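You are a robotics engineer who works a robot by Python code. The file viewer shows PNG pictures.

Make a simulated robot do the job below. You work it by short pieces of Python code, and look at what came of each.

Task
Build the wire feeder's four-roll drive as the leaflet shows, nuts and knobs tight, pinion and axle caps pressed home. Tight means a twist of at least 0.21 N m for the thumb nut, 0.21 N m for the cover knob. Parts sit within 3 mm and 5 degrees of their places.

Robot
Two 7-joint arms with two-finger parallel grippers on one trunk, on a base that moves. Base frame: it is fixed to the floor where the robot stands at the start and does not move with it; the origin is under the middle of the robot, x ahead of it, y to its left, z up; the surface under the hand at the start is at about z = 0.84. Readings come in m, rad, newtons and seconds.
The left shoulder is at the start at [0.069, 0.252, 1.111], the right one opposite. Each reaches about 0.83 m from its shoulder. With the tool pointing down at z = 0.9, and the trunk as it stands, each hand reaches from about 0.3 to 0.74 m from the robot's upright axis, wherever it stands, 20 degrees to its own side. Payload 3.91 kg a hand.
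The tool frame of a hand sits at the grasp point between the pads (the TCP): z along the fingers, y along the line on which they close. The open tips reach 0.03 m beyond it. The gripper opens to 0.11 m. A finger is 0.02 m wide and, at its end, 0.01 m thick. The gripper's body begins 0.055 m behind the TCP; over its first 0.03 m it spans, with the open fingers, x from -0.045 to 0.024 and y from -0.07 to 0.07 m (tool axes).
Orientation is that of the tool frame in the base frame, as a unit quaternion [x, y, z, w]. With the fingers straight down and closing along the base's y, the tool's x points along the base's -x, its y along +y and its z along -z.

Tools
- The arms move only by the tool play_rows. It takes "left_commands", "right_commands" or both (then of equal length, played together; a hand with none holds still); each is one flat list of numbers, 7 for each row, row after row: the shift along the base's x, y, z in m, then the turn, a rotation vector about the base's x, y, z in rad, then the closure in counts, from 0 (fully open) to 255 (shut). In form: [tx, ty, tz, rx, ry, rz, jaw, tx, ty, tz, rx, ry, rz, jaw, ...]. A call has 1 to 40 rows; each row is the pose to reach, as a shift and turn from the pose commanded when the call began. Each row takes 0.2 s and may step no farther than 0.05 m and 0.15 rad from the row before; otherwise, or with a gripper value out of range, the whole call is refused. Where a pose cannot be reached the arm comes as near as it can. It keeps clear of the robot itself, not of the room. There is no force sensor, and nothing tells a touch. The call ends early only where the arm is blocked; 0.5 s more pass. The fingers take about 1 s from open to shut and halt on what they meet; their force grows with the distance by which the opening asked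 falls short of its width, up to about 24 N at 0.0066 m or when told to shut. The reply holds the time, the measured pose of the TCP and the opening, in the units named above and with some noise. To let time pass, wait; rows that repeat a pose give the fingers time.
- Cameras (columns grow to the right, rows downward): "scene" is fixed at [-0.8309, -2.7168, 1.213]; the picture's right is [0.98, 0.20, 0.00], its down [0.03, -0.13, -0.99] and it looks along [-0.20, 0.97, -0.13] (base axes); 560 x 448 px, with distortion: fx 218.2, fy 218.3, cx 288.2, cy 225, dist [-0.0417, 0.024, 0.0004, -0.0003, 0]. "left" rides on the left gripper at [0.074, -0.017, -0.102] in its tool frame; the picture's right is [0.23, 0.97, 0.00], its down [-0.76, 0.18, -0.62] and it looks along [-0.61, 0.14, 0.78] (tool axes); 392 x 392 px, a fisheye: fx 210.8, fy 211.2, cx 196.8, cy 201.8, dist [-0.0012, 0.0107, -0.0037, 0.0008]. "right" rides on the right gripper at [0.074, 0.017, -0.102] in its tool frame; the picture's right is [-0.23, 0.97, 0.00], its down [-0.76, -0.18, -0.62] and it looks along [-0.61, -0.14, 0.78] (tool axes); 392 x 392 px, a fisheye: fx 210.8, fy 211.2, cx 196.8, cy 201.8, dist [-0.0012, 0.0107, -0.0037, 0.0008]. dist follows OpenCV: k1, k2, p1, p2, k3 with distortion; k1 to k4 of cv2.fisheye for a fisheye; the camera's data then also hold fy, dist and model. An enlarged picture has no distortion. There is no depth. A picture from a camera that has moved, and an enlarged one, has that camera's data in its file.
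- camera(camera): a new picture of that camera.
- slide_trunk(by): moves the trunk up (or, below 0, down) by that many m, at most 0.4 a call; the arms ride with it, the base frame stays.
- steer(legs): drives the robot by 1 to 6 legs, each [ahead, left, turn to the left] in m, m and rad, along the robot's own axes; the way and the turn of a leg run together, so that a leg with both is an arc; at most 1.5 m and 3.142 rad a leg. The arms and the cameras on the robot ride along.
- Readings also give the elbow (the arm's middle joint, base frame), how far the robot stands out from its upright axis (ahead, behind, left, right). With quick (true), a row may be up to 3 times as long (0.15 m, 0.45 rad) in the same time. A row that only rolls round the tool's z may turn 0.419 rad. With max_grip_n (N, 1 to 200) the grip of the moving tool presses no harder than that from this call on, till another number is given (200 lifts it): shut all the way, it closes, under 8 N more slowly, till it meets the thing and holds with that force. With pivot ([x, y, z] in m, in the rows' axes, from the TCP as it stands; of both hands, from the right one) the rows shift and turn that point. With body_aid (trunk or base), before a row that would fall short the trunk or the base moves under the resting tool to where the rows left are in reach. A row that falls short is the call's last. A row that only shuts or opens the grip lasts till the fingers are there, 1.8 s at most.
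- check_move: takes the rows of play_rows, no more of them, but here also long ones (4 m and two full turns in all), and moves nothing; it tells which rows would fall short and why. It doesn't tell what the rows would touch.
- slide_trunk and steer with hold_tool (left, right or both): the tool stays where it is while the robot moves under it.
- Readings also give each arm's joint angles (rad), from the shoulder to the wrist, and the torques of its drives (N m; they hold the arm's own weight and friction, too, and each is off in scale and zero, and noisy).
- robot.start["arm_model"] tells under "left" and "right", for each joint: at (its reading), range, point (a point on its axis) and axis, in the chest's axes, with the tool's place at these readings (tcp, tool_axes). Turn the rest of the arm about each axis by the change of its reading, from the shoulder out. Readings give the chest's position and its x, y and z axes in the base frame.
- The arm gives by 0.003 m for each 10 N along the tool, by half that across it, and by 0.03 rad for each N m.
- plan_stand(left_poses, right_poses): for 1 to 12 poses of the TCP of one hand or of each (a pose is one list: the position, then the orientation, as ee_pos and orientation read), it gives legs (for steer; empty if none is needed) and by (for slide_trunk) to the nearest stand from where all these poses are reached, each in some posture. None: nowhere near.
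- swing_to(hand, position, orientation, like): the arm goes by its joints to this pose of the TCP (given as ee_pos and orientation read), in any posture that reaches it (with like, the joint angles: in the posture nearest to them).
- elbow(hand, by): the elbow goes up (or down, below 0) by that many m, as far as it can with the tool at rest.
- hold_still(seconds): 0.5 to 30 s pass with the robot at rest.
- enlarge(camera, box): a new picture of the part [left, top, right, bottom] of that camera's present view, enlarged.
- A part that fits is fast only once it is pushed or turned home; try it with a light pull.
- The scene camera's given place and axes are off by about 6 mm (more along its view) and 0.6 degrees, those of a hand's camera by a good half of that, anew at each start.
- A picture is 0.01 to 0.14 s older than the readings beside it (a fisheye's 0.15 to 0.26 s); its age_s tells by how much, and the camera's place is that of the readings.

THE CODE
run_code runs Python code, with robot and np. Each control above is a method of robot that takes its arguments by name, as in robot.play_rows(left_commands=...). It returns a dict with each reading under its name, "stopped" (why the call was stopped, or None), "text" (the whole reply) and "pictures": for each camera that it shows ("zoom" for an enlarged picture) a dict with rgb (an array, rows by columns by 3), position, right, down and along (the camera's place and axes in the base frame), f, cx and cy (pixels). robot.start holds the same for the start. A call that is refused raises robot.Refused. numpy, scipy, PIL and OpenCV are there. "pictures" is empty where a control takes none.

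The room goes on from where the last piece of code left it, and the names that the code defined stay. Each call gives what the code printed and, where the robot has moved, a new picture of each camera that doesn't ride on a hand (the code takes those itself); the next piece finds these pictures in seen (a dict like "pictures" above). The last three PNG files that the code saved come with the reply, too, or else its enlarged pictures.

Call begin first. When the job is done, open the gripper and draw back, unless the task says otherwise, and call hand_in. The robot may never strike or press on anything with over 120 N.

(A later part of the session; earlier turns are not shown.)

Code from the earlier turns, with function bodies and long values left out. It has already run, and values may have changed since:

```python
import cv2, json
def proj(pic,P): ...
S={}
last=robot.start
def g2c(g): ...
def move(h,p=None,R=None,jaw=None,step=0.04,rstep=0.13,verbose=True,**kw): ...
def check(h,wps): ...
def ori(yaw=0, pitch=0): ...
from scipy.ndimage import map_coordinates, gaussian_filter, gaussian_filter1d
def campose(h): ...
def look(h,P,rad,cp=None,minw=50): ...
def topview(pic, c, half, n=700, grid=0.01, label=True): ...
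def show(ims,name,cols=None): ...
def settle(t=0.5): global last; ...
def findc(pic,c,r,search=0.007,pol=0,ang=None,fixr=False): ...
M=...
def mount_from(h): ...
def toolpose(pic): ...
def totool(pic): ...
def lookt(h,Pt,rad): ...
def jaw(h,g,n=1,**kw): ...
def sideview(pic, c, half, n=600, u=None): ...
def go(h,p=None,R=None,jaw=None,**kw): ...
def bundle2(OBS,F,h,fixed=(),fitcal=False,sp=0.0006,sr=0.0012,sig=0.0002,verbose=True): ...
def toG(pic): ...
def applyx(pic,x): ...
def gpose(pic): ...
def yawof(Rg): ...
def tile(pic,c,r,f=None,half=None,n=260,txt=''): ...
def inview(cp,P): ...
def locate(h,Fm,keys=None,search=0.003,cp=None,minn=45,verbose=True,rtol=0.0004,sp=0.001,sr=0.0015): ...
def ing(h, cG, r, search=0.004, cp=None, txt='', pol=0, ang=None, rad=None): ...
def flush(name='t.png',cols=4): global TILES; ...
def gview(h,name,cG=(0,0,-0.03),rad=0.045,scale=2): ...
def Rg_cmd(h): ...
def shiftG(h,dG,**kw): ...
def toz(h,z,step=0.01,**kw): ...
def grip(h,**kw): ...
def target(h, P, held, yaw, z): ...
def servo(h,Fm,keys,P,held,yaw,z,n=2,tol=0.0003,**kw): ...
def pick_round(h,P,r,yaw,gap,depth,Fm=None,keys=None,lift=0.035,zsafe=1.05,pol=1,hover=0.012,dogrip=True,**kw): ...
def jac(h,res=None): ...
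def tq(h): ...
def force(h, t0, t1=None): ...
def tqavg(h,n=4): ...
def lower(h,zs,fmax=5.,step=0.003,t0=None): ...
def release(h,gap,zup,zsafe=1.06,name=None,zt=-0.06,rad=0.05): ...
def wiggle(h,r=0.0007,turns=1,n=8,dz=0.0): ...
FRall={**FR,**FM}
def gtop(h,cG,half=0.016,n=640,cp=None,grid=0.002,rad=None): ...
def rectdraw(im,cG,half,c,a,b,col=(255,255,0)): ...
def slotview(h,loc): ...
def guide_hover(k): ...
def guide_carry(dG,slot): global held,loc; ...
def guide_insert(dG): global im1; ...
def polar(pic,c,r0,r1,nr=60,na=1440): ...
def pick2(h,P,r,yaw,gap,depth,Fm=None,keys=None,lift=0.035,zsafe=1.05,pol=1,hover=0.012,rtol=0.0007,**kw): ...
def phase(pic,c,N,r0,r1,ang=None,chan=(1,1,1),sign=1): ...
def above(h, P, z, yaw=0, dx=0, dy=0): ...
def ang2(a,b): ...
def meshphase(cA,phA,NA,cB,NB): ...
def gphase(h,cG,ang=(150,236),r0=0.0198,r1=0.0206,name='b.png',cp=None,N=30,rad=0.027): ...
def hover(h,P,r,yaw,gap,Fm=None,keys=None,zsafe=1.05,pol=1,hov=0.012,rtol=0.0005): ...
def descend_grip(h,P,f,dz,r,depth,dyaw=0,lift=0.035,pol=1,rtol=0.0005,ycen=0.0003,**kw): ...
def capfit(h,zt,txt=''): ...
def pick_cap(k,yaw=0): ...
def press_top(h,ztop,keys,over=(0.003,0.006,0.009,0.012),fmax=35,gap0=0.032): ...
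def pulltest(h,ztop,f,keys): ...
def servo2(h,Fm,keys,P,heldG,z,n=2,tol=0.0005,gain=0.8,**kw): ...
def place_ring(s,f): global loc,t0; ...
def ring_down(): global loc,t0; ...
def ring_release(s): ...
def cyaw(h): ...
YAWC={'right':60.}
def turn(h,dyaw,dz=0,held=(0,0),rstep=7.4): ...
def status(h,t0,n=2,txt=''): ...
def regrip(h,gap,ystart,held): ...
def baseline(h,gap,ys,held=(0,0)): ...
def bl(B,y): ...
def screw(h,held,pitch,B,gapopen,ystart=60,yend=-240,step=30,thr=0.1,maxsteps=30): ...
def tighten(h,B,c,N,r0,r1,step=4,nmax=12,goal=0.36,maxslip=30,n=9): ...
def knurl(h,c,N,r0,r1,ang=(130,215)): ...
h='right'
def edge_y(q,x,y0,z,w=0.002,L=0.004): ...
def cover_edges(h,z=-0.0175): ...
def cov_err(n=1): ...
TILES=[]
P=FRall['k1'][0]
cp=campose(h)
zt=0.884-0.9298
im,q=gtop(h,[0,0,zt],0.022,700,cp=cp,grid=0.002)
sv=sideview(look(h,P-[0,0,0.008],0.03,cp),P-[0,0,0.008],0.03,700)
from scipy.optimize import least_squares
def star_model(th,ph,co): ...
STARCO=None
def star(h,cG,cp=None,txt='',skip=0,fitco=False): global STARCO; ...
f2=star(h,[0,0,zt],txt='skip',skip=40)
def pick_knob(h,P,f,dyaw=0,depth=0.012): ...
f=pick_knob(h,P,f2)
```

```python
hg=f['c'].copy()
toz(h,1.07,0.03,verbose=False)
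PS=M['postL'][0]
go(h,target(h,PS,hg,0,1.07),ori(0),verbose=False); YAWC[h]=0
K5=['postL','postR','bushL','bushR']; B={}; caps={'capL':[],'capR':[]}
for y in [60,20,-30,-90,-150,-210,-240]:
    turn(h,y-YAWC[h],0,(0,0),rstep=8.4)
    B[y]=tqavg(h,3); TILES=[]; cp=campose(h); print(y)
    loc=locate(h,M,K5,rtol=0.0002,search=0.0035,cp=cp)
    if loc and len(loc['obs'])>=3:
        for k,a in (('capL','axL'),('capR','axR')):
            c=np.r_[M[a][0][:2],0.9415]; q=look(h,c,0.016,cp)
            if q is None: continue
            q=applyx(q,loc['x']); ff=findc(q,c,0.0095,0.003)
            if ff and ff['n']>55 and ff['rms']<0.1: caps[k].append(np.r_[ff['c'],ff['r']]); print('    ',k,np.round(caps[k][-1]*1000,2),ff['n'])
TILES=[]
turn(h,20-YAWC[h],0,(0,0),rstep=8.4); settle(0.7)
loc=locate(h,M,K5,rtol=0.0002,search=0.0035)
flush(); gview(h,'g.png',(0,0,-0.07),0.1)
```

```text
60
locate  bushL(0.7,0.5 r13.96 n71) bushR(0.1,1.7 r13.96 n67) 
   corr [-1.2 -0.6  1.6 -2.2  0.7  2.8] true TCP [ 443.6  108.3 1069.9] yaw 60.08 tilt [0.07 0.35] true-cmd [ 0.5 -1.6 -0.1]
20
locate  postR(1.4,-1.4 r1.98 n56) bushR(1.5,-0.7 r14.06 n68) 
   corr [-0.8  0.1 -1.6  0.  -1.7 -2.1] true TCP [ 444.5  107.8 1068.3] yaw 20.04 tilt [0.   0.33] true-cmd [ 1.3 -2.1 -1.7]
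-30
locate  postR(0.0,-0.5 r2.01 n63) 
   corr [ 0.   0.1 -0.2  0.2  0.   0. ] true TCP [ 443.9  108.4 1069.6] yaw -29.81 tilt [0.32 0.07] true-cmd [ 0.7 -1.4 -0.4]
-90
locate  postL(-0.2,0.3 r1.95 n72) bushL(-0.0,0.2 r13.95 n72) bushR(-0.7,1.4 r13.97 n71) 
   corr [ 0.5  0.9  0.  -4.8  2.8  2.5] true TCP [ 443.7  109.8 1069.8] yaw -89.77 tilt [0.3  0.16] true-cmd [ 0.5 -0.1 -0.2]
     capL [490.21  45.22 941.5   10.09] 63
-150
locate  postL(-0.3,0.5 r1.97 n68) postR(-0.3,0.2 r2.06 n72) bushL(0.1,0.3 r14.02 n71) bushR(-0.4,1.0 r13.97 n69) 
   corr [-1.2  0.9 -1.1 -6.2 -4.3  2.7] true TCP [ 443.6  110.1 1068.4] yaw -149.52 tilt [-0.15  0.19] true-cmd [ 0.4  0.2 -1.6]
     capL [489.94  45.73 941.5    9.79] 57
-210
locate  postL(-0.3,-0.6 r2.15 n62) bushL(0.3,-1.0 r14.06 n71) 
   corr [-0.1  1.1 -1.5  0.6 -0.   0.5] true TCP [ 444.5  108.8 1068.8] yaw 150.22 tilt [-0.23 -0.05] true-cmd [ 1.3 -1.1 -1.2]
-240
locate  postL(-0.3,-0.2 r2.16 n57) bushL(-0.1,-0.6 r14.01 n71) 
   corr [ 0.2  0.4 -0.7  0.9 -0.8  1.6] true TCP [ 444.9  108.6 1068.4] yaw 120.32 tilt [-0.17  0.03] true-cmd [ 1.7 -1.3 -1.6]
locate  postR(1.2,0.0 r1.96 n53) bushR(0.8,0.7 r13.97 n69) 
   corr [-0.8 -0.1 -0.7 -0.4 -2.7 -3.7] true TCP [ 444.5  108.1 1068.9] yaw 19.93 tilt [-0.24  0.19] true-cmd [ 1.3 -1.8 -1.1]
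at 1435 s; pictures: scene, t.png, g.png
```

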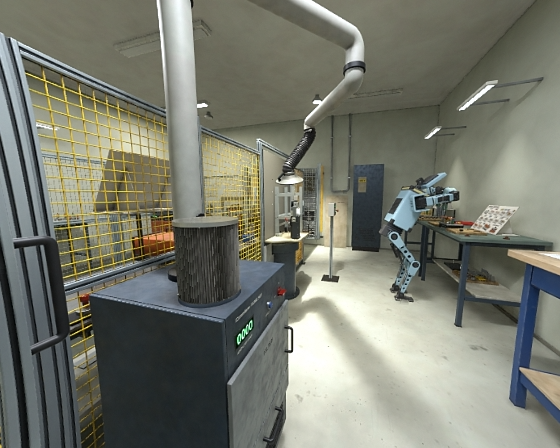

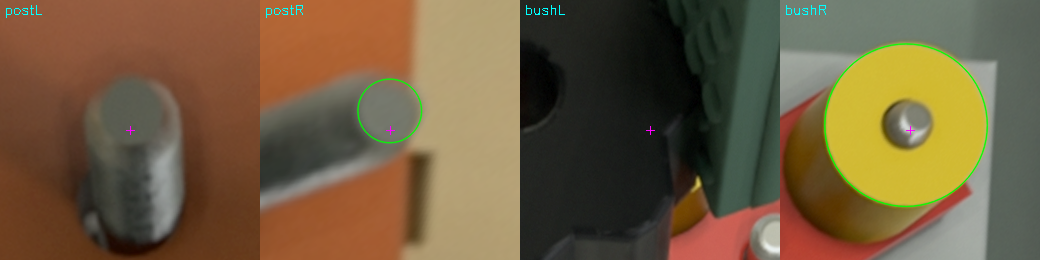

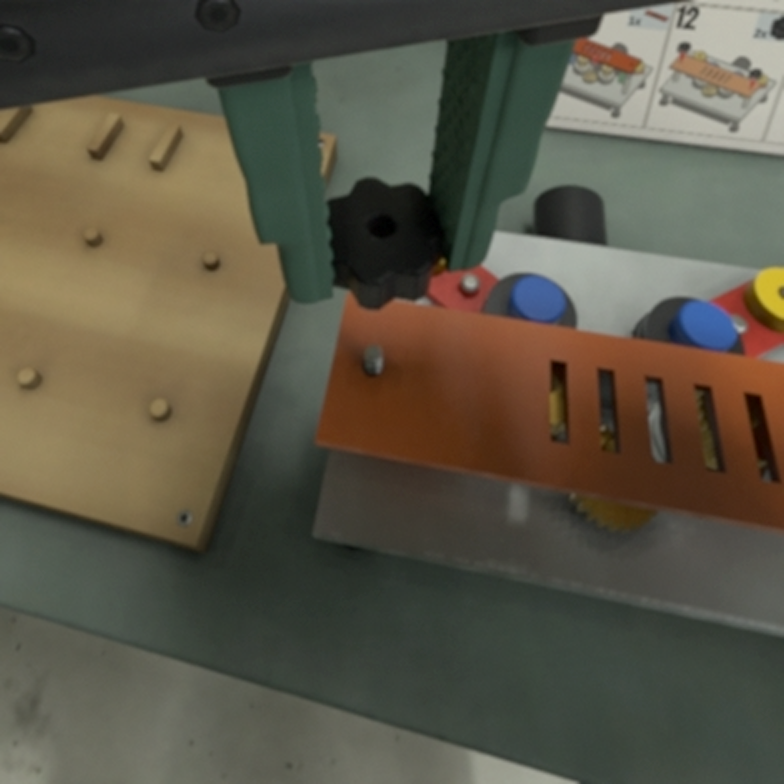

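```python
def post_bias(h,PS,key,keys,zs=(1.07,1.062)):
    bs=[]
    for z in zs:
        p=S[h]['p'].copy(); p[2]=z; go(h,p,verbose=False); settle(0.7); cp=campose(h)
        loc=locate(h,M,keys,rtol=0.0002,search=0.0035,cp=cp)
        q=applyx(look(h,PS,0.009,cp),loc['x']); f=findc(q,PS,0.002,0.002); TILES.append(tile(q,PS,0.002,f,txt=key))
        if f and f['n']>45 and abs(f['r']-0.002)<0.00017: bs.append(f['c']-PS); print('   post seen at',np.round(bs[-1]*1000,2),'r %.2f'%(f['r']*1000))
    return np.mean(bs,0) if bs else None
turn(h,-130-YAWC[h],0,(0,0),rstep=8.4)
f=star(h,[0,0,-0.018],txt='held',skip=35); hg=f['c'].copy()
KB=['bushL','bushR','postR']
bias=post_bias(h,PS,'postL',KB); print(bias)
flush(); gview(h,'g.png',(0,0,-0.07),0.1)
```

```text
star held [  0.34   0.58 -18.  ] phase 0.6 mad 0.07 scale 1.006
locate  bushL(0.4,0.4 r13.99 n70) bushR(-0.3,1.3 r14.00 n70) 
   corr [-0.6 -0.1  1.  -0.6  0.4  4.2] true TCP [ 444.3  109.5 1069.9] yaw -129.68 tilt [ 0.02 -0.03] true-cmd [ 1.1 -0.4 -0.1]
   post seen at [-0.59 -0.05  0.  ] r 1.99
locate  bushL(1.3,-0.3 r14.02 n70) bushR(0.7,0.4 r13.99 n72) 
   corr [-1.3  0.5  0.7 -0.4  0.6  3.3] true TCP [ 444.1  109.5 1062.8] yaw -129.67 tilt [ 0.04 -0.07] true-cmd [ 0.9 -0.4  0.8]
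   post seen at [-0.74 -0.16  0.  ] r 1.99
[-0.0007 -0.0001  0.    ]
at 1441 s; pictures: scene, t.png, g.png
```

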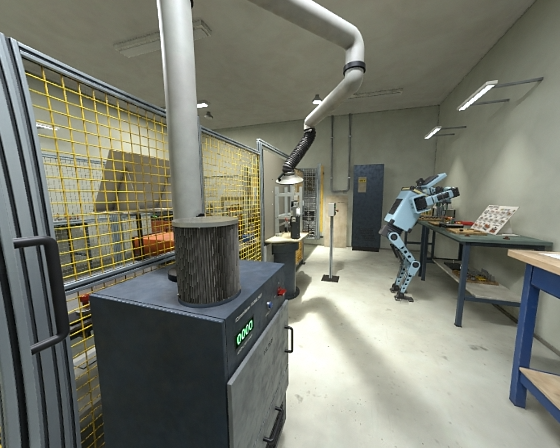

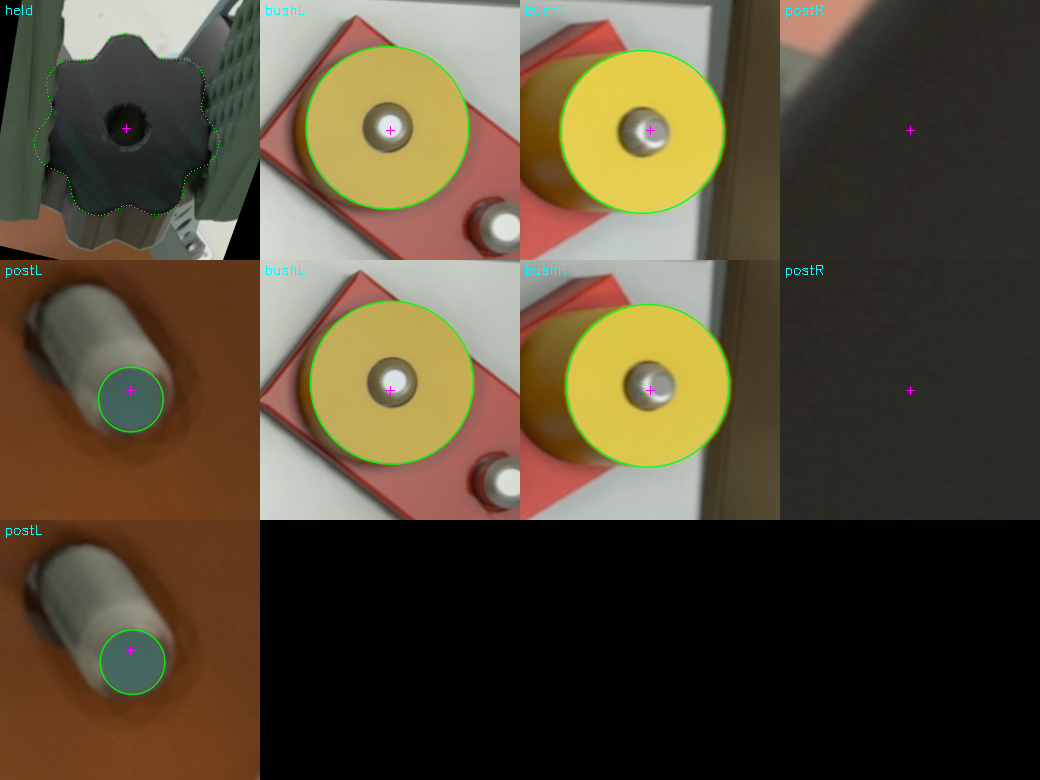

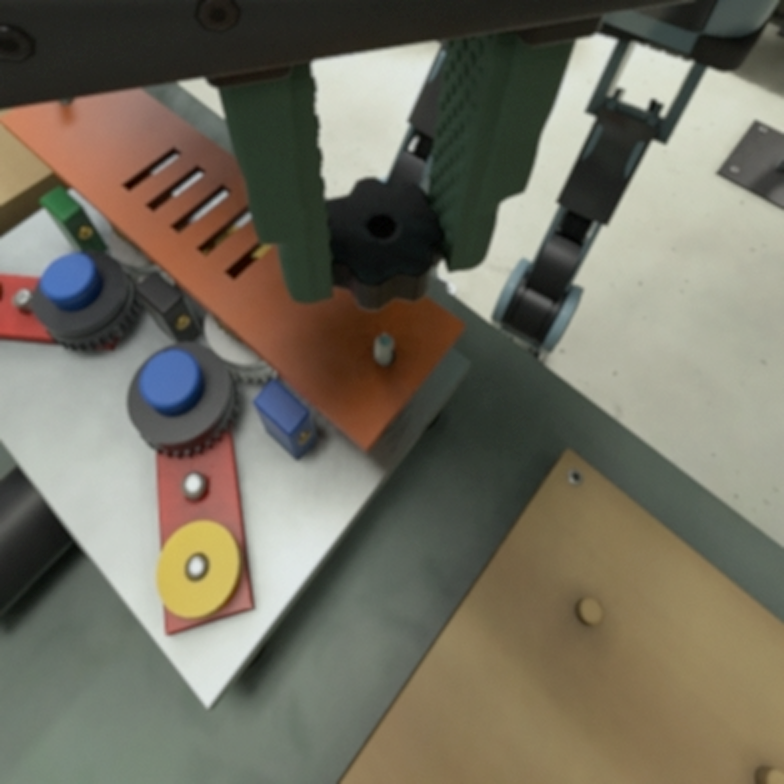

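```python
toz(h,1.03,0.015,verbose=False)
loc=servo2(h,M,['bushL','bushR'],PS+bias,hg,1.0205,n=3,tol=0.0004,rtol=0.00025); TILES=[]
if np.hypot(*loc['need'][:2])<0.0007:
    t0=tqavg(h,3)
    lower(h,[1.018,1.016,1.014,1.012,1.010,1.008,1.0065,1.005,1.004,1.003],fmax=3.,t0=t0)
    f=star(h,[0,0,-0.018],txt='held',skip=35)
    loc=locate(h,M,['bushL','bushR'],rtol=0.00025)
flush(); gview(h,'g.png',(0,0,-0.03),0.045)
```

```text
locate  bushL(0.3,0.2 r13.98 n71) bushR(-0.3,0.9 r14.00 n67) 
   corr [-0.5  0.1  0.7 -0.4  0.3  3.4] true TCP [ 443.9  109.8 1030.4] yaw -129.69 tilt [ 0.1  -0.08] true-cmd [ 0.7 -0.1  0.4]
   need mm [-1.27  1.14 -9.89]
locate  bushL(2.0,-0.3 r13.96 n70) bushR(1.6,0.3 r14.01 n71) 
   corr [-2.1  0.4  0.7  0.   0.5  2.2] true TCP [ 442.6  110.6 1022.3] yaw -129.66 tilt [0.06 0.01] true-cmd [ 0.5 -0.2  0.2]
   need mm [-0.01  0.39 -1.78]
locate  bushL(0.1,-1.1 r14.06 n70) bushR(-0.4,-1.1 r14.07 n71) 
   corr [-0.2  1.  -0.1  0.   0.1  2.3] true TCP [ 442.7  110.7 1021.2] yaw -129.67 tilt [ 0.04 -0.07] true-cmd [ 0.5 -0.4  0.5]
   need mm [-0.05  0.31 -0.65]
  z 1018.0  err [ 0.5 -0.3 -0.7] F [ 0.  -0.2  0.5] gap 0.0275
  z 1016.0  err [ 1.5 -0.8  0.8] F [1.  1.1 1.6] gap 0.0275
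  z 1014.0  err [ 1.2 -1.2  0.1] F [1.5 0.5 0.8] gap 0.0275
  z 1012.0  err [ 0.9 -1.1 -0.2] F [ 0.6 -0.1  0.4] gap 0.0275
  z 1010.0  err [ 0.8 -0.9 -0.3] F [2.3 1.6 1.3] gap 0.0275
  z 1008.0  err [ 0.9  0.2 -0.1] F [1.7 0.7 0.1] gap 0.0275
  z 1006.5  err [ 0.8 -0.6 -0.8] F [2.7 0.5 1.9] gap 0.0275
  z 1005.0  err [ 0.8 -0.6  0.7] F [2.6 1.9 4.1] gap 0.0275
  contact
  star held [  0.23   0.57 -18.  ] phase 0.4 mad 0.07 scale 1.006
locate  bushL(0.3,-1.4 r14.01 n71) bushR(-0.1,-0.8 r14.03 n70) 
   corr [-0.5  1.6  0.6 -0.3  0.3  2.3] true TCP [ 443.6  111.6 1007.4] yaw -129.65 tilt [-0.1  -0.29] true-cmd [1.5 0.4 2.4]
at 1454 s; pictures: scene, t.png, g.png
```

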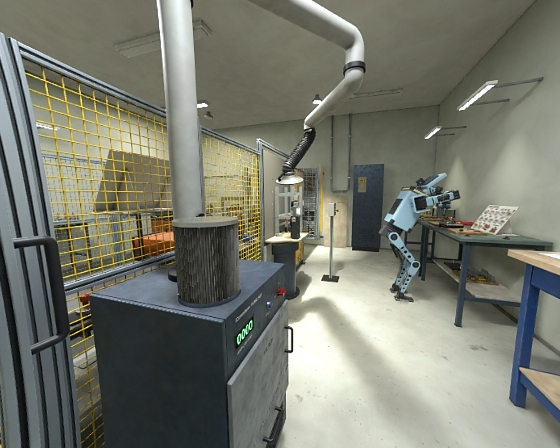

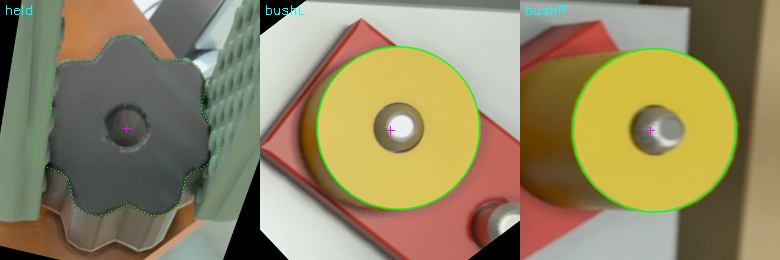

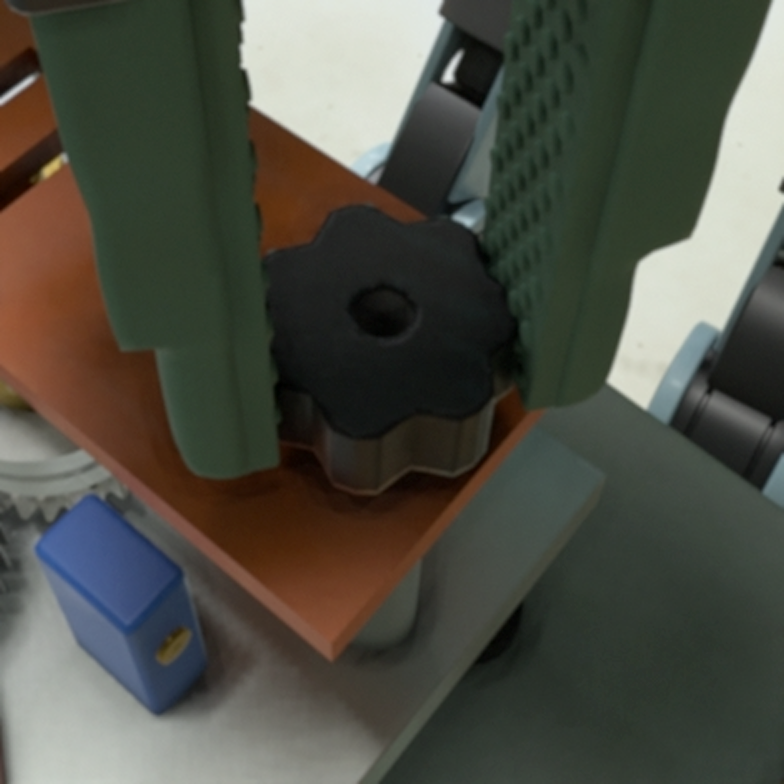

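```python
off=t0-bl(B,-130); off[6]=0; B={k:v+off for k,v in B.items()}
p=S[h]['p'].copy(); p[2]=1.0058; move(h,p,verbose=False)
turn(h,-14,0)
r=screw(h,(0,0),0.001,B,0.042,ystart=48,yend=-240,step=24,maxsteps=16,thr=0.13); print(r)
f=star(h,[0,0,-0.018],txt='held',skip=35); loc=locate(h,M,['bushL','bushR'],rtol=0.00025)
flush(); gview(h,'g.png',(0,0,-0.03),0.045)
```

```text
yaw -168 zcmd 1005.7 err [ 1.  -0.9 -0.1] F [3.1 0.7 2.8] tq7 0.031 yawerr -0.18 gap 0.0275
 yaw -192 zcmd 1005.7 err [ 0.1 -0.6  0.2] F [ 2.6 -0.3  3.6] tq7 0.084 yawerr -0.17 gap 0.0275
 yaw -216 zcmd 1006.2 err [ 0.  -0.8 -0.4] F [2.8 0.2 0.4] tq7 0.021 yawerr 0.25 gap 0.0274
 yaw -240 zcmd 1006.1 err [-0.2 -1.  -0.3] F [ 0.8 -0.5  0.3] tq7 0.068 yawerr 0.10 gap 0.0274
gripped, gap 0.0278
 yaw 24 zcmd 1006.1 err [ 0.2 -1.1 -0.1] F [-1.3  0.2 -0.2] tq7 0.024 yawerr 0.13 gap 0.0278
 yaw 0 zcmd 1006.0 err [ 0.1 -0.9 -0.1] F [-1.4 -0.3  0.1] tq7 0.044 yawerr -0.23 gap 0.0278
 yaw -24 zcmd 1005.9 err [ 0.1 -0.4  0.6] F [-1.5  0.8 -0.5] tq7 0.001 yawerr -0.01 gap 0.0278
 yaw -48 zcmd 1005.9 err [ 0.2 -0.3  0.5] F [-0.5  2.8  0.1] tq7 0.048 yawerr -0.16 gap 0.0278
 yaw -72 zcmd 1005.8 err [ 0.5 -0.2  0.5] F [-0.5  2.4  1.7] tq7 0.048 yawerr 0.14 gap 0.0278
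 yaw -96 zcmd 1005.7 err [0.7 0.4 0.1] F [0.6 2.5 2.3] tq7 0.061 yawerr -0.24 gap 0.0278
 yaw -120 zcmd 1005.7 err [0.9 0.2 0. ] F [2.  2.7 1.5] tq7 0.064 yawerr -0.16 gap 0.0278
 yaw -144 zcmd 1005.6 err [ 1. -0.  0.] F [ 1.9  3.8 -0.1] tq7 0.048 yawerr 0.00 gap 0.0278
 yaw -168 zcmd 1005.5 err [ 1.9 -0.8  0.3] F [2.3 1.4 2.3] tq7 0.044 yawerr -0.29 gap 0.0278
 yaw -192 zcmd 1005.5 err [ 1.9 -1.   0.3] F [2.9 1.  2.5] tq7 0.061 yawerr -0.17 gap 0.0278
 yaw -216 zcmd 1005.4 err [ 1.8 -1.1  0.3] F [3.2 0.6 2.8] tq7 0.048 yawerr -0.36 gap 0.0278
 yaw -240 zcmd 1005.3 err [ 1.7 -1.2  0.3] F [3.6 0.3 2.5] tq7 0.078 yawerr -0.00 gap 0.0278
False
  star held [  0.7    0.32 -18.  ] phase 21.0 mad 0.09 scale 0.991
locate  bushL(0.7,0.9 r13.97 n68) 
   corr [-0.7 -0.9  0.1 -0.2  0.2 -0. ] true TCP [ 443.9  109.8 1004.4] yaw 120.25 tilt [-0.4   0.02] true-cmd [ 1.8 -1.3 -0.9]
at 1500 s; pictures: scene, t.png, g.png
```

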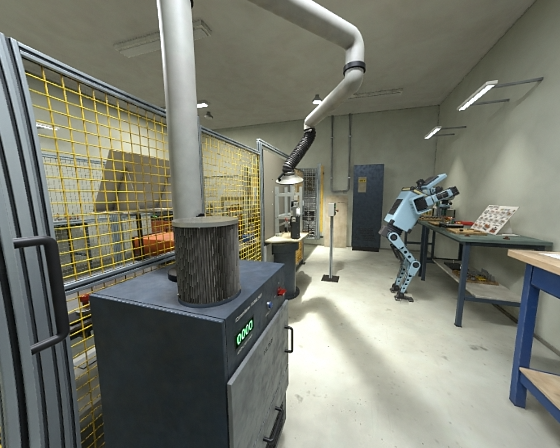

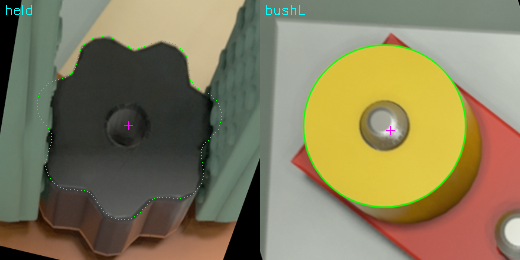

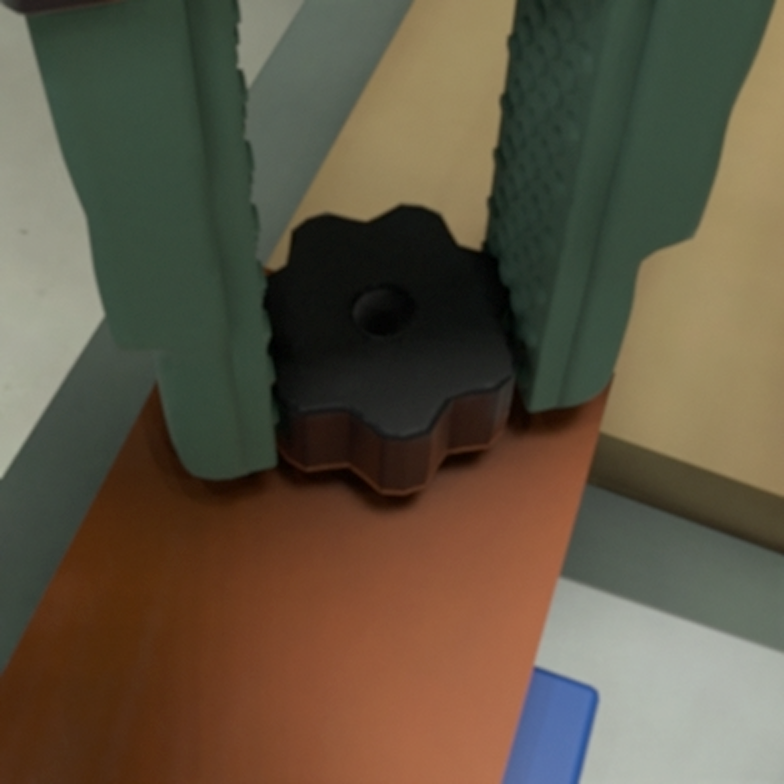

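```python
r=screw(h,(0,0),0.001,B,0.042,ystart=48,yend=-240,step=24,maxsteps=30,thr=0.125); print(r)
f=star(h,[0,0,-0.018],txt='held',skip=35); loc=locate(h,M,['bushL','bushR'],rtol=0.00025)
flush(); gview(h,'g.png',(0,0,-0.03),0.045)
```

```text
gripped, gap 0.0276
 yaw 24 zcmd 1005.3 err [ 1.6 -1.2 -0.1] F [-1.   0.1  0.2] tq7 -0.006 yawerr 0.01 gap 0.0276
 yaw 0 zcmd 1005.2 err [ 1.4 -1.1  0. ] F [-1.3 -0.3 -0.3] tq7 -0.019 yawerr 0.00 gap 0.0276
 yaw -24 zcmd 1005.1 err [ 1.4 -1.  -0. ] F [-0.8 -0.3  2.6] tq7 0.041 yawerr -0.24 gap 0.0276
 yaw -48 zcmd 1005.1 err [ 1.1  0.1 -0.4] F [ 0.1  3.1 -0.1] tq7 0.034 yawerr 0.10 gap 0.0276
 yaw -72 zcmd 1005.0 err [ 1.3  0.2 -0.4] F [-0.7  3.  -0.5] tq7 0.024 yawerr -0.18 gap 0.0276
 yaw -96 zcmd 1004.9 err [ 1.5  0.2 -0.3] F [ 0.6  3.  -0.1] tq7 0.054 yawerr -0.16 gap 0.0276
 yaw -120 zcmd 1004.9 err [ 1.7  0.1 -0.4] F [-0.5  3.4  0.2] tq7 0.068 yawerr -0.25 gap 0.0276
 yaw -144 zcmd 1004.8 err [ 1.7 -0.  -0.4] F [ 1.1  3.9 -0.4] tq7 0.011 yawerr -0.36 gap 0.0276
 yaw -168 zcmd 1004.7 err [ 1.7 -0.1 -0.3] F [2.4 0.8 0.4] tq7 -0.009 yawerr -0.41 gap 0.0276
 yaw -192 zcmd 1004.7 err [ 1.6 -0.2 -0.4] F [3.  0.3 2.7] tq7 0.054 yawerr -0.40 gap 0.0275
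 yaw -216 zcmd 1004.6 err [ 1.5 -0.3 -0.4] F [3.  0.2 0.8] tq7 0.041 yawerr -0.11 gap 0.0275
 yaw -240 zcmd 1004.5 err [ 1.4 -0.3 -0.3] F [2.9 0.1 3.2] tq7 0.088 yawerr -0.26 gap 0.0275
gripped, gap 0.0278
 yaw 24 zcmd 1004.5 err [ 0.3 -0.5 -1.2] F [-4.1 -1.2  0. ] tq7 0.058 yawerr 0.01 gap 0.0278
 yaw 0 zcmd 1004.4 err [ 0.3 -0.2 -1.2] F [-1.5 -0.2  0.2] tq7 -0.009 yawerr -0.11 gap 0.0278
 yaw -24 zcmd 1004.3 err [ 0.7 -0.3 -0.8] F [-1.7 -0.1  0.1] tq7 -0.006 yawerr -0.13 gap 0.0278
 yaw -48 zcmd 1004.3 err [ 0.9 -0.1 -0.8] F [-0.9  2.6 -0.5] tq7 0.054 yawerr -0.05 gap 0.0278
 yaw -72 zcmd 1004.2 err [ 1.2 -0.  -0.8] F [-0.1  2.7  0.3] tq7 0.068 yawerr -0.02 gap 0.0278
 yaw -96 zcmd 1004.1 err [ 0.7 -0.  -0.7] F [2.  3.4 0.2] tq7 0.038 yawerr -0.16 gap 0.0278
 yaw -120 zcmd 1004.1 err [ 0.8 -0.2 -0.7] F [1.9 3.4 1. ] tq7 -0.006 yawerr -0.25 gap 0.0278
 yaw -144 zcmd 1004.0 err [ 1.  -0.4 -0.7] F [2.2 3.2 2.1] tq7 0.038 yawerr 0.00 gap 0.0278
 yaw -168 zcmd 1003.9 err [ 0.9 -0.  -1.3] F [2.5 1.4 2.8] tq7 0.044 yawerr -0.52 gap 0.0278
 yaw -192 zcmd 1003.9 err [ 0.9 -0.2 -1.4] F [2.7 0.9 0.9] tq7 0.054 yawerr -0.40 gap 0.0278
 yaw -216 zcmd 1003.8 err [ 0.8 -0.4 -1.3] F [3.3 0.1 3. ] tq7 0.061 yawerr -0.25 gap 0.0278
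 yaw -240 zcmd 1003.7 err [ 1.9 -0.4 -0.8] F [ 0.9 -0.   0.6] tq7 0.028 yawerr -0.00 gap 0.0278
gripped, gap 0.0279
 yaw 24 zcmd 1003.7 err [ 0.3 -0.3 -0.9] F [-1.8 -0.1  0.8] tq7 -0.056 yawerr -0.21 gap 0.0279
 yaw 0 zcmd 1003.6 err [ 0.3 -0.3 -0.9] F [-1.6 -0.  -0.1] tq7 0.011 yawerr 0.11 gap 0.0279
 yaw -24 zcmd 1003.5 err [ 0.2 -0.3 -0.9] F [-1.5  0.  -0.1] tq7 0.044 yawerr -0.01 gap 0.0279
 yaw -48 zcmd 1003.5 err [ 0.2 -0.3 -0.9] F [-1.   2.1 -0.1] tq7 0.171 yawerr -0.05 gap 0.0279
True
  star held [  0.72   0.3  -18.  ] phase 31.9 mad 0.05 scale 1.012
locate  bushL(0.4,-0.5 r14.07 n71) 
   corr [ 0.1  0.1 -0.6  0.2  0.2  0.1] true TCP [ 442.4  110.8 1001.9] yaw -47.98 tilt [ 0.03 -0.12] true-cmd [ 0.2 -0.3 -1.5]
at 1588 s; pictures: scene, t.png, g.png
```

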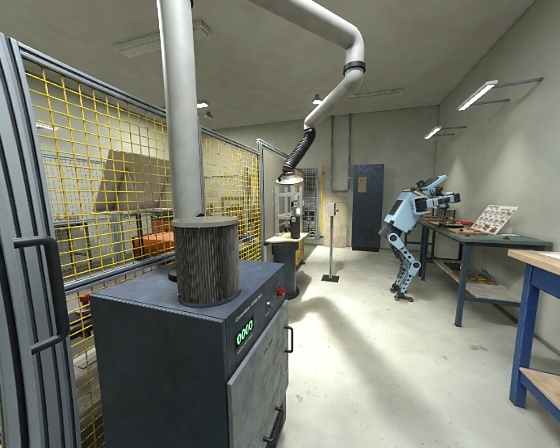

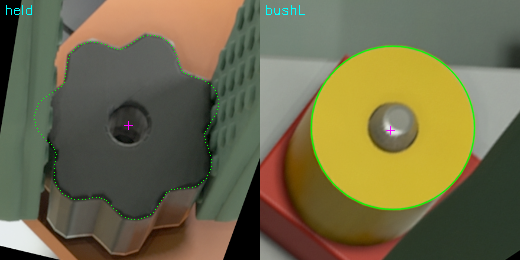

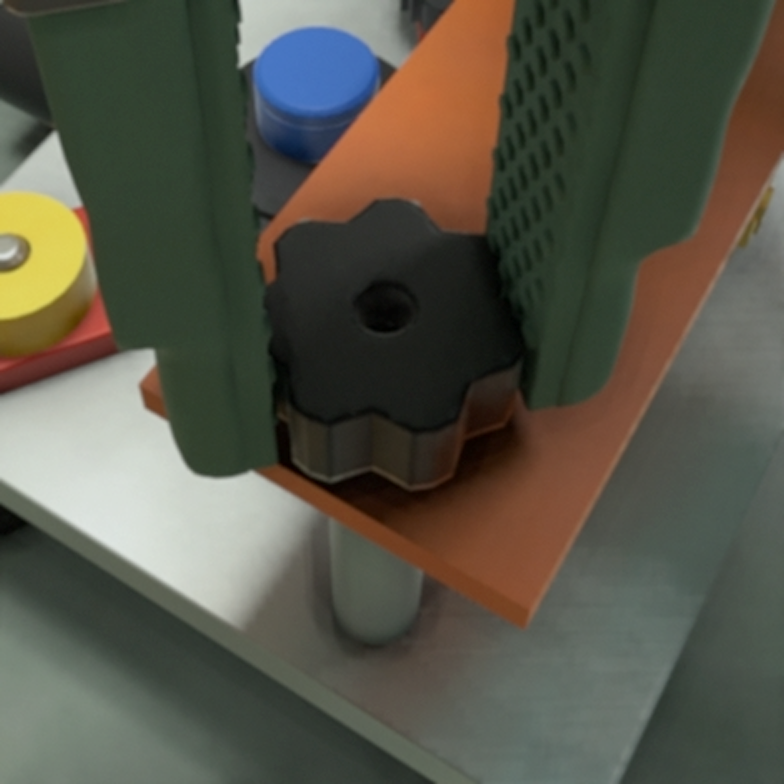

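```python
def final_tight(h,goal=0.45,nmax=30):
    T=[];G=[]; g0=last[h+'_finger_gap']
    for i in range(nmax):
        if YAWC[h]-5<-245: print('end of wrist range'); break
        turn(h,-5,0); T.append(tq(h)[6]); G.append(last[h+'_finger_gap'])
        if (len(T)>1 and np.mean(T[-2:])>goal) or G[-1]>g0+0.0005: break
    print(np.round(T,2)); print(G,YAWC); return T
T=final_tight(h)
f=star(h,[0,0,-0.018],txt='held',skip=35)
flush(); gview(h,'g.png',(0,0,-0.03),0.045)
```

```text
[0.15 0.2  0.25 0.25 0.25 0.25 0.21 0.3  0.29 0.32 0.3  0.35 0.36 0.35 0.44 0.45 0.41 0.43 0.45 0.48]
[0.0279, 0.0279, 0.0279, 0.0279, 0.0279, 0.0279, 0.0278, 0.0275, 0.0275, 0.0275, 0.0275, 0.0275, 0.0275, 0.0274, 0.0274, 0.0274, 0.0274, 0.0274, 0.0274, 0.0274] {'right': -148}
  star held [  0.63   0.22 -18.  ] phase 39.1 mad 0.07 scale 1.018
at 1599 s; pictures: scene, t.png, g.png
```

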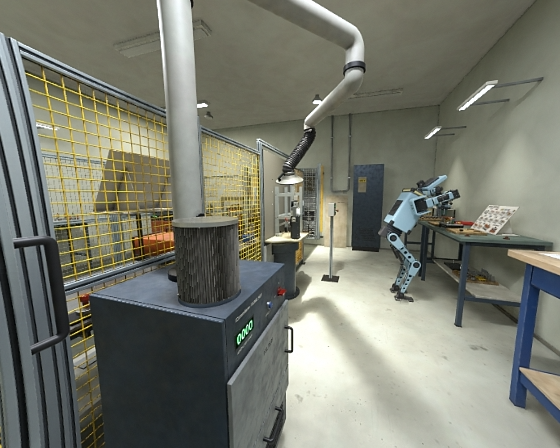

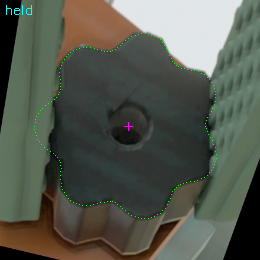

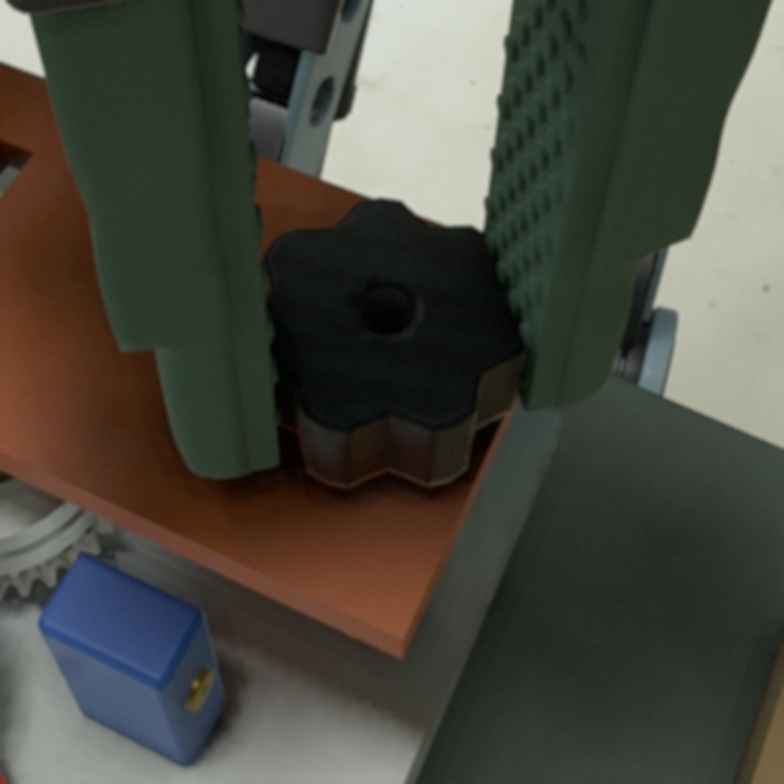

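```python
settle(0.7); jaw(h,0.044,2,verbose=False); toz(h,1.04,0.01,verbose=False); toz(h,1.08,0.03,verbose=False)
turn(h,0-YAWC[h],0,rstep=8.4)
P=FRall['k2'][0]
go(h,[P[0],P[1],1.06],ori(0),g2c(0.046),verbose=False); YAWC[h]=0
toz(h,0.93,0.03,verbose=False); settle(0.7)
f2=star(h,[0,0,0.884-0.9298],txt='hover')
flush(); gview(h,'g.png',(0,0,-0.045),0.05)
```

```text
star hover [ -0.93   1.01 -45.8 ] phase 43.9 mad 0.06 scale 1.007
at 1611 s; pictures: scene, t.png, g.png
```

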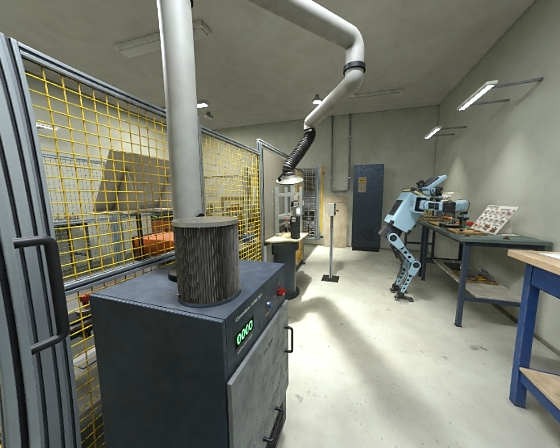

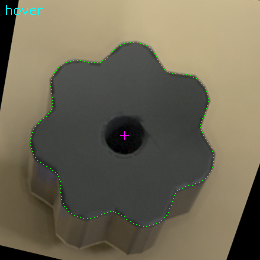

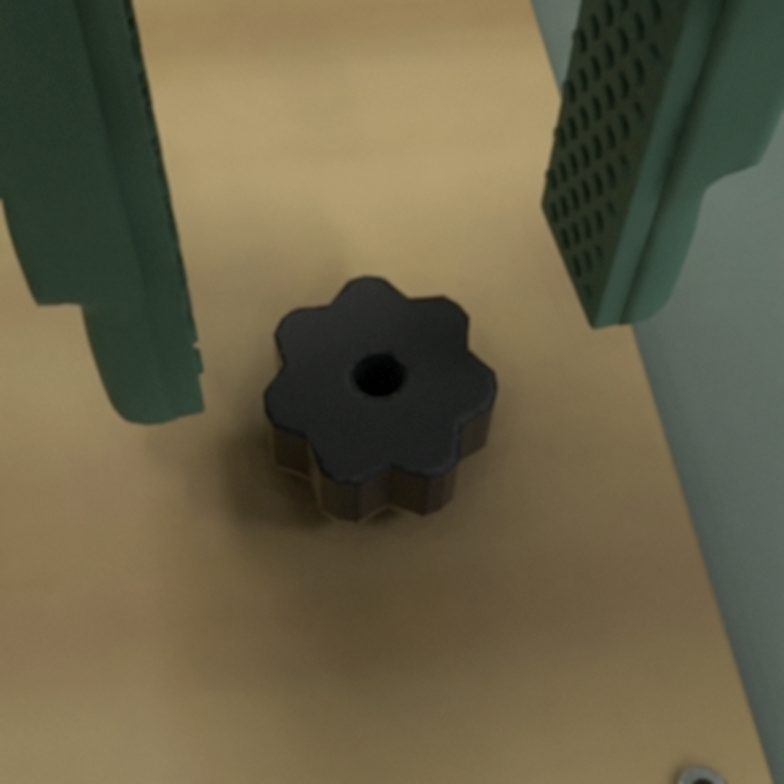

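```python
f=pick_knob(h,P,f2); hg=f['c'].copy()
toz(h,1.07,0.03,verbose=False)
PS=M['postR'][0]
go(h,target(h,PS,hg,0,1.07),ori(0),verbose=False); YAWC[h]=0
turn(h,-150,0,(0,0),rstep=8.4)
f=star(h,[0,0,-0.018],txt='held',skip=35); hg=f['c'].copy()
bias=post_bias(h,PS,'postR',['bushL','bushR']); print(bias)
flush(); gview(h,'g.png',(0,0,-0.07),0.12)
```

```text
star down [  0.35   0.75 -18.  ] phase 43.8 mad 0.07 scale 1.008
gripped, gap 0.0277
  star grip [  0.41   0.31 -18.  ] phase 44.0 mad 0.09 scale 1.003
  star held [  0.32   0.31 -18.  ] phase 44.1 mad 0.06 scale 1.010
  star held [  0.56   0.38 -18.  ] phase 43.8 mad 0.08 scale 1.000
locate  bushL(0.5,1.5 r14.09 n58) bushR(-0.3,1.7 r14.03 n62) 
   corr [ 0.2 -1.6  0.1 -0.3 -0.1  5.2] true TCP [ 434.5  -83.5 1069. ] yaw -149.42 tilt [-0.04 -0.36] true-cmd [ 2.3 -1.7 -1. ]
   post seen at [-0.07 -1.07  0.  ] r 2.00
locate  bushL(-0.1,0.1 r14.04 n51) bushR(-0.5,1.0 r13.98 n62) 
   corr [ 0.4 -1.   1.1  0.2 -0.2  2.2] true TCP [ 433.9  -83.3 1060.6] yaw -149.45 tilt [-0.07 -0.26] true-cmd [ 1.7 -1.5 -1.4]
   post seen at [-0.17 -0.92  0.  ] r 1.99
[-0.0001 -0.001   0.    ]
at 1626 s; pictures: scene, t.png, g.png
```

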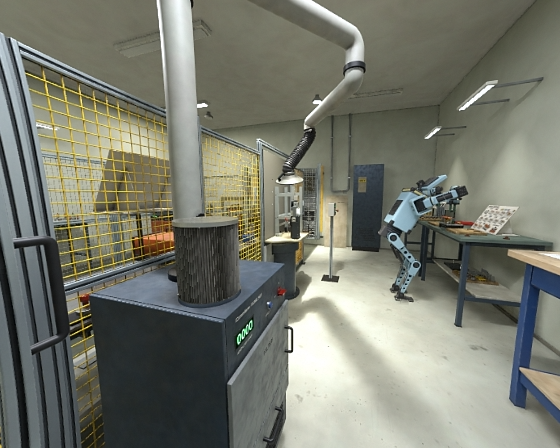

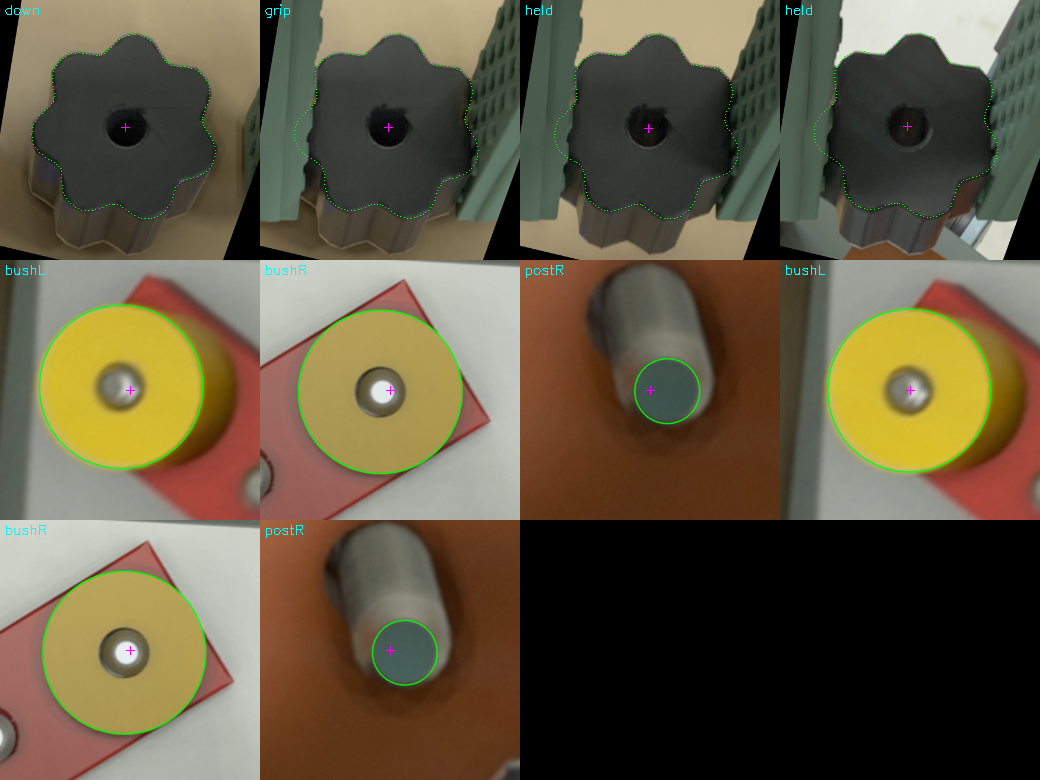

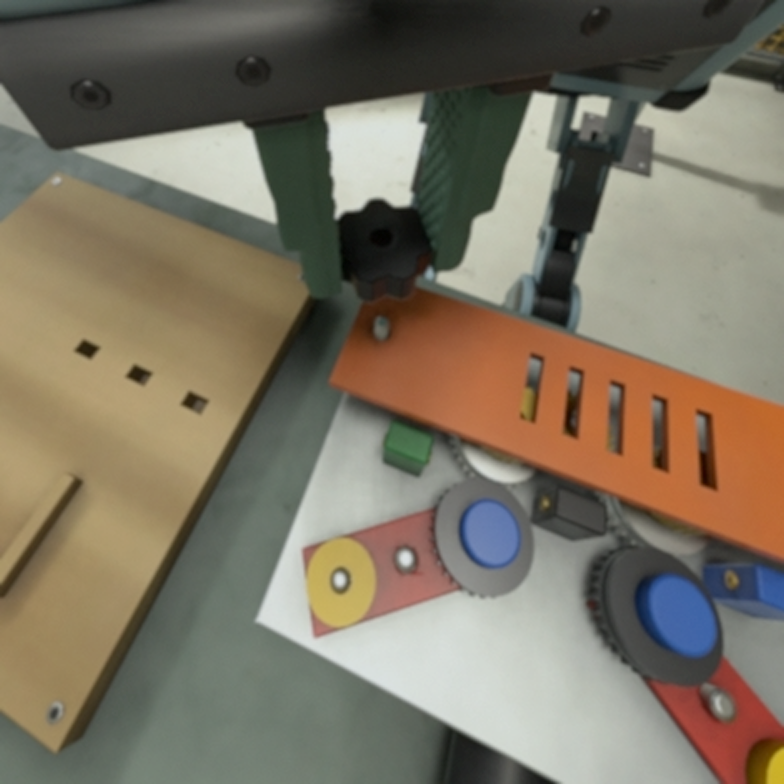

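```python
p=S[h]['p'].copy(); p[2]=1.028; go(h,p,step=0.015,verbose=False); B={}
for y in [48,0,-50,-100,-150,-200,-240]:
    turn(h,y-YAWC[h],0,(0,0),rstep=8.4)
    B[y]=tqavg(h,3); TILES=[]; print(y)
    loc=locate(h,M,['bushL','bushR'],rtol=0.0002,search=0.0035)
TILES=[]
turn(h,-205-YAWC[h],0,(0,0),rstep=8.4)
f=star(h,[0,0,-0.018],txt='held',skip=35); hg=(hg+f['c'])/2
bias=post_bias(h,PS,'postR',['bushL','bushR'],zs=(1.07,1.064,1.059)); print(bias)
flush(); gview(h,'g.png',(0,0,-0.07),0.12)
```

```text
48
locate: nothing found
0
locate  bushL(-0.3,0.1 r13.98 n71) 
   corr [ 0.3 -0.1  0.1 -0.1  0.1 -0.1] true TCP [ 433.1  -82.5 1025.2] yaw 0.13 tilt [0.   0.28] true-cmd [ 0.9 -0.7 -2.8]
-50
locate  bushR(0.2,-0.6 r13.97 n72) 
   corr [-0.2  0.5 -0.   0.2  0.1  0.1] true TCP [ 433.3  -84.  1026.1] yaw -50.15 tilt [ 0.09 -0.11] true-cmd [ 1.1 -2.2 -1.9]
-100
locate  bushR(0.7,1.3 r14.03 n68) 
   corr [-0.5 -1.4 -0.5 -0.3  0.3 -0.2] true TCP [ 434.   -83.4 1026.2] yaw -99.62 tilt [ 0.15 -0.09] true-cmd [ 1.8 -1.7 -1.8]
-150
locate  bushR(-1.1,1.4 r14.00 n58) 
   corr [ 1.  -1.3 -0.2 -0.4 -0.3  0. ] true TCP [ 434.7  -83.4 1025.9] yaw -149.81 tilt [ 0.09 -0.16] true-cmd [ 2.4 -1.7 -2.1]
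-200
locate  bushL(-0.5,3.3 r14.12 n72) bushR(-1.1,2.8 r14.02 n71) 
   corr [ 1.2 -2.5 -0.5 -1.  -0.3  2.7] true TCP [ 434.5  -84.6 1026.4] yaw 160.55 tilt [-0.15 -0.32] true-cmd [ 2.3 -2.8 -1.6]
-240
locate  bushL(0.3,1.7 r14.04 n71) bushR(-0.2,2.0 r14.01 n71) 
   corr [ 0.3 -2.2  0.3 -0.  -0.   2.5] true TCP [ 434.5  -84.4 1025.9] yaw 120.50 tilt [-0.3  -0.07] true-cmd [ 2.3 -2.7 -2.1]
  star held [  0.4    0.23 -18.  ] phase 44.4 mad 0.09 scale 1.008
locate  bushL(-0.7,1.7 r14.01 n71) bushR(-1.1,2.0 r14.02 n71) 
   corr [ 1.  -2.1  0.3  0.  -0.5  2.1] true TCP [ 434.6  -84.  1068.4] yaw 155.21 tilt [-0.18 -0.2 ] true-cmd [ 2.4 -2.2 -1.6]
   post seen at [ 0.03 -0.9   0.  ] r 1.98
locate  bushL(-1.0,-0.7 r14.02 n68) bushR(-1.4,0.2 r13.93 n70) 
   corr [ 1.3 -0.5  1.1  0.  -0.4  2.5] true TCP [ 434.5  -83.9 1061.8] yaw 155.17 tilt [-0.15 -0.28] true-cmd [ 2.3 -2.2 -2.2]
   post seen at [ 0.1  -0.93  0.  ] r 1.99
locate  bushL(0.6,2.3 r14.02 n71) bushR(0.1,2.5 r13.98 n71) 
   corr [ 0.  -2.5  0.3 -0.3 -0.   2.6] true TCP [ 434.6  -83.8 1057. ] yaw 155.18 tilt [-0.14 -0.24] true-cmd [ 2.3 -2.  -2. ]
   post seen at [-0.02 -0.9   0.  ] r 1.98
[ 0.     -0.0009  0.    ]
at 1657 s; pictures: scene, t.png, g.png
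```

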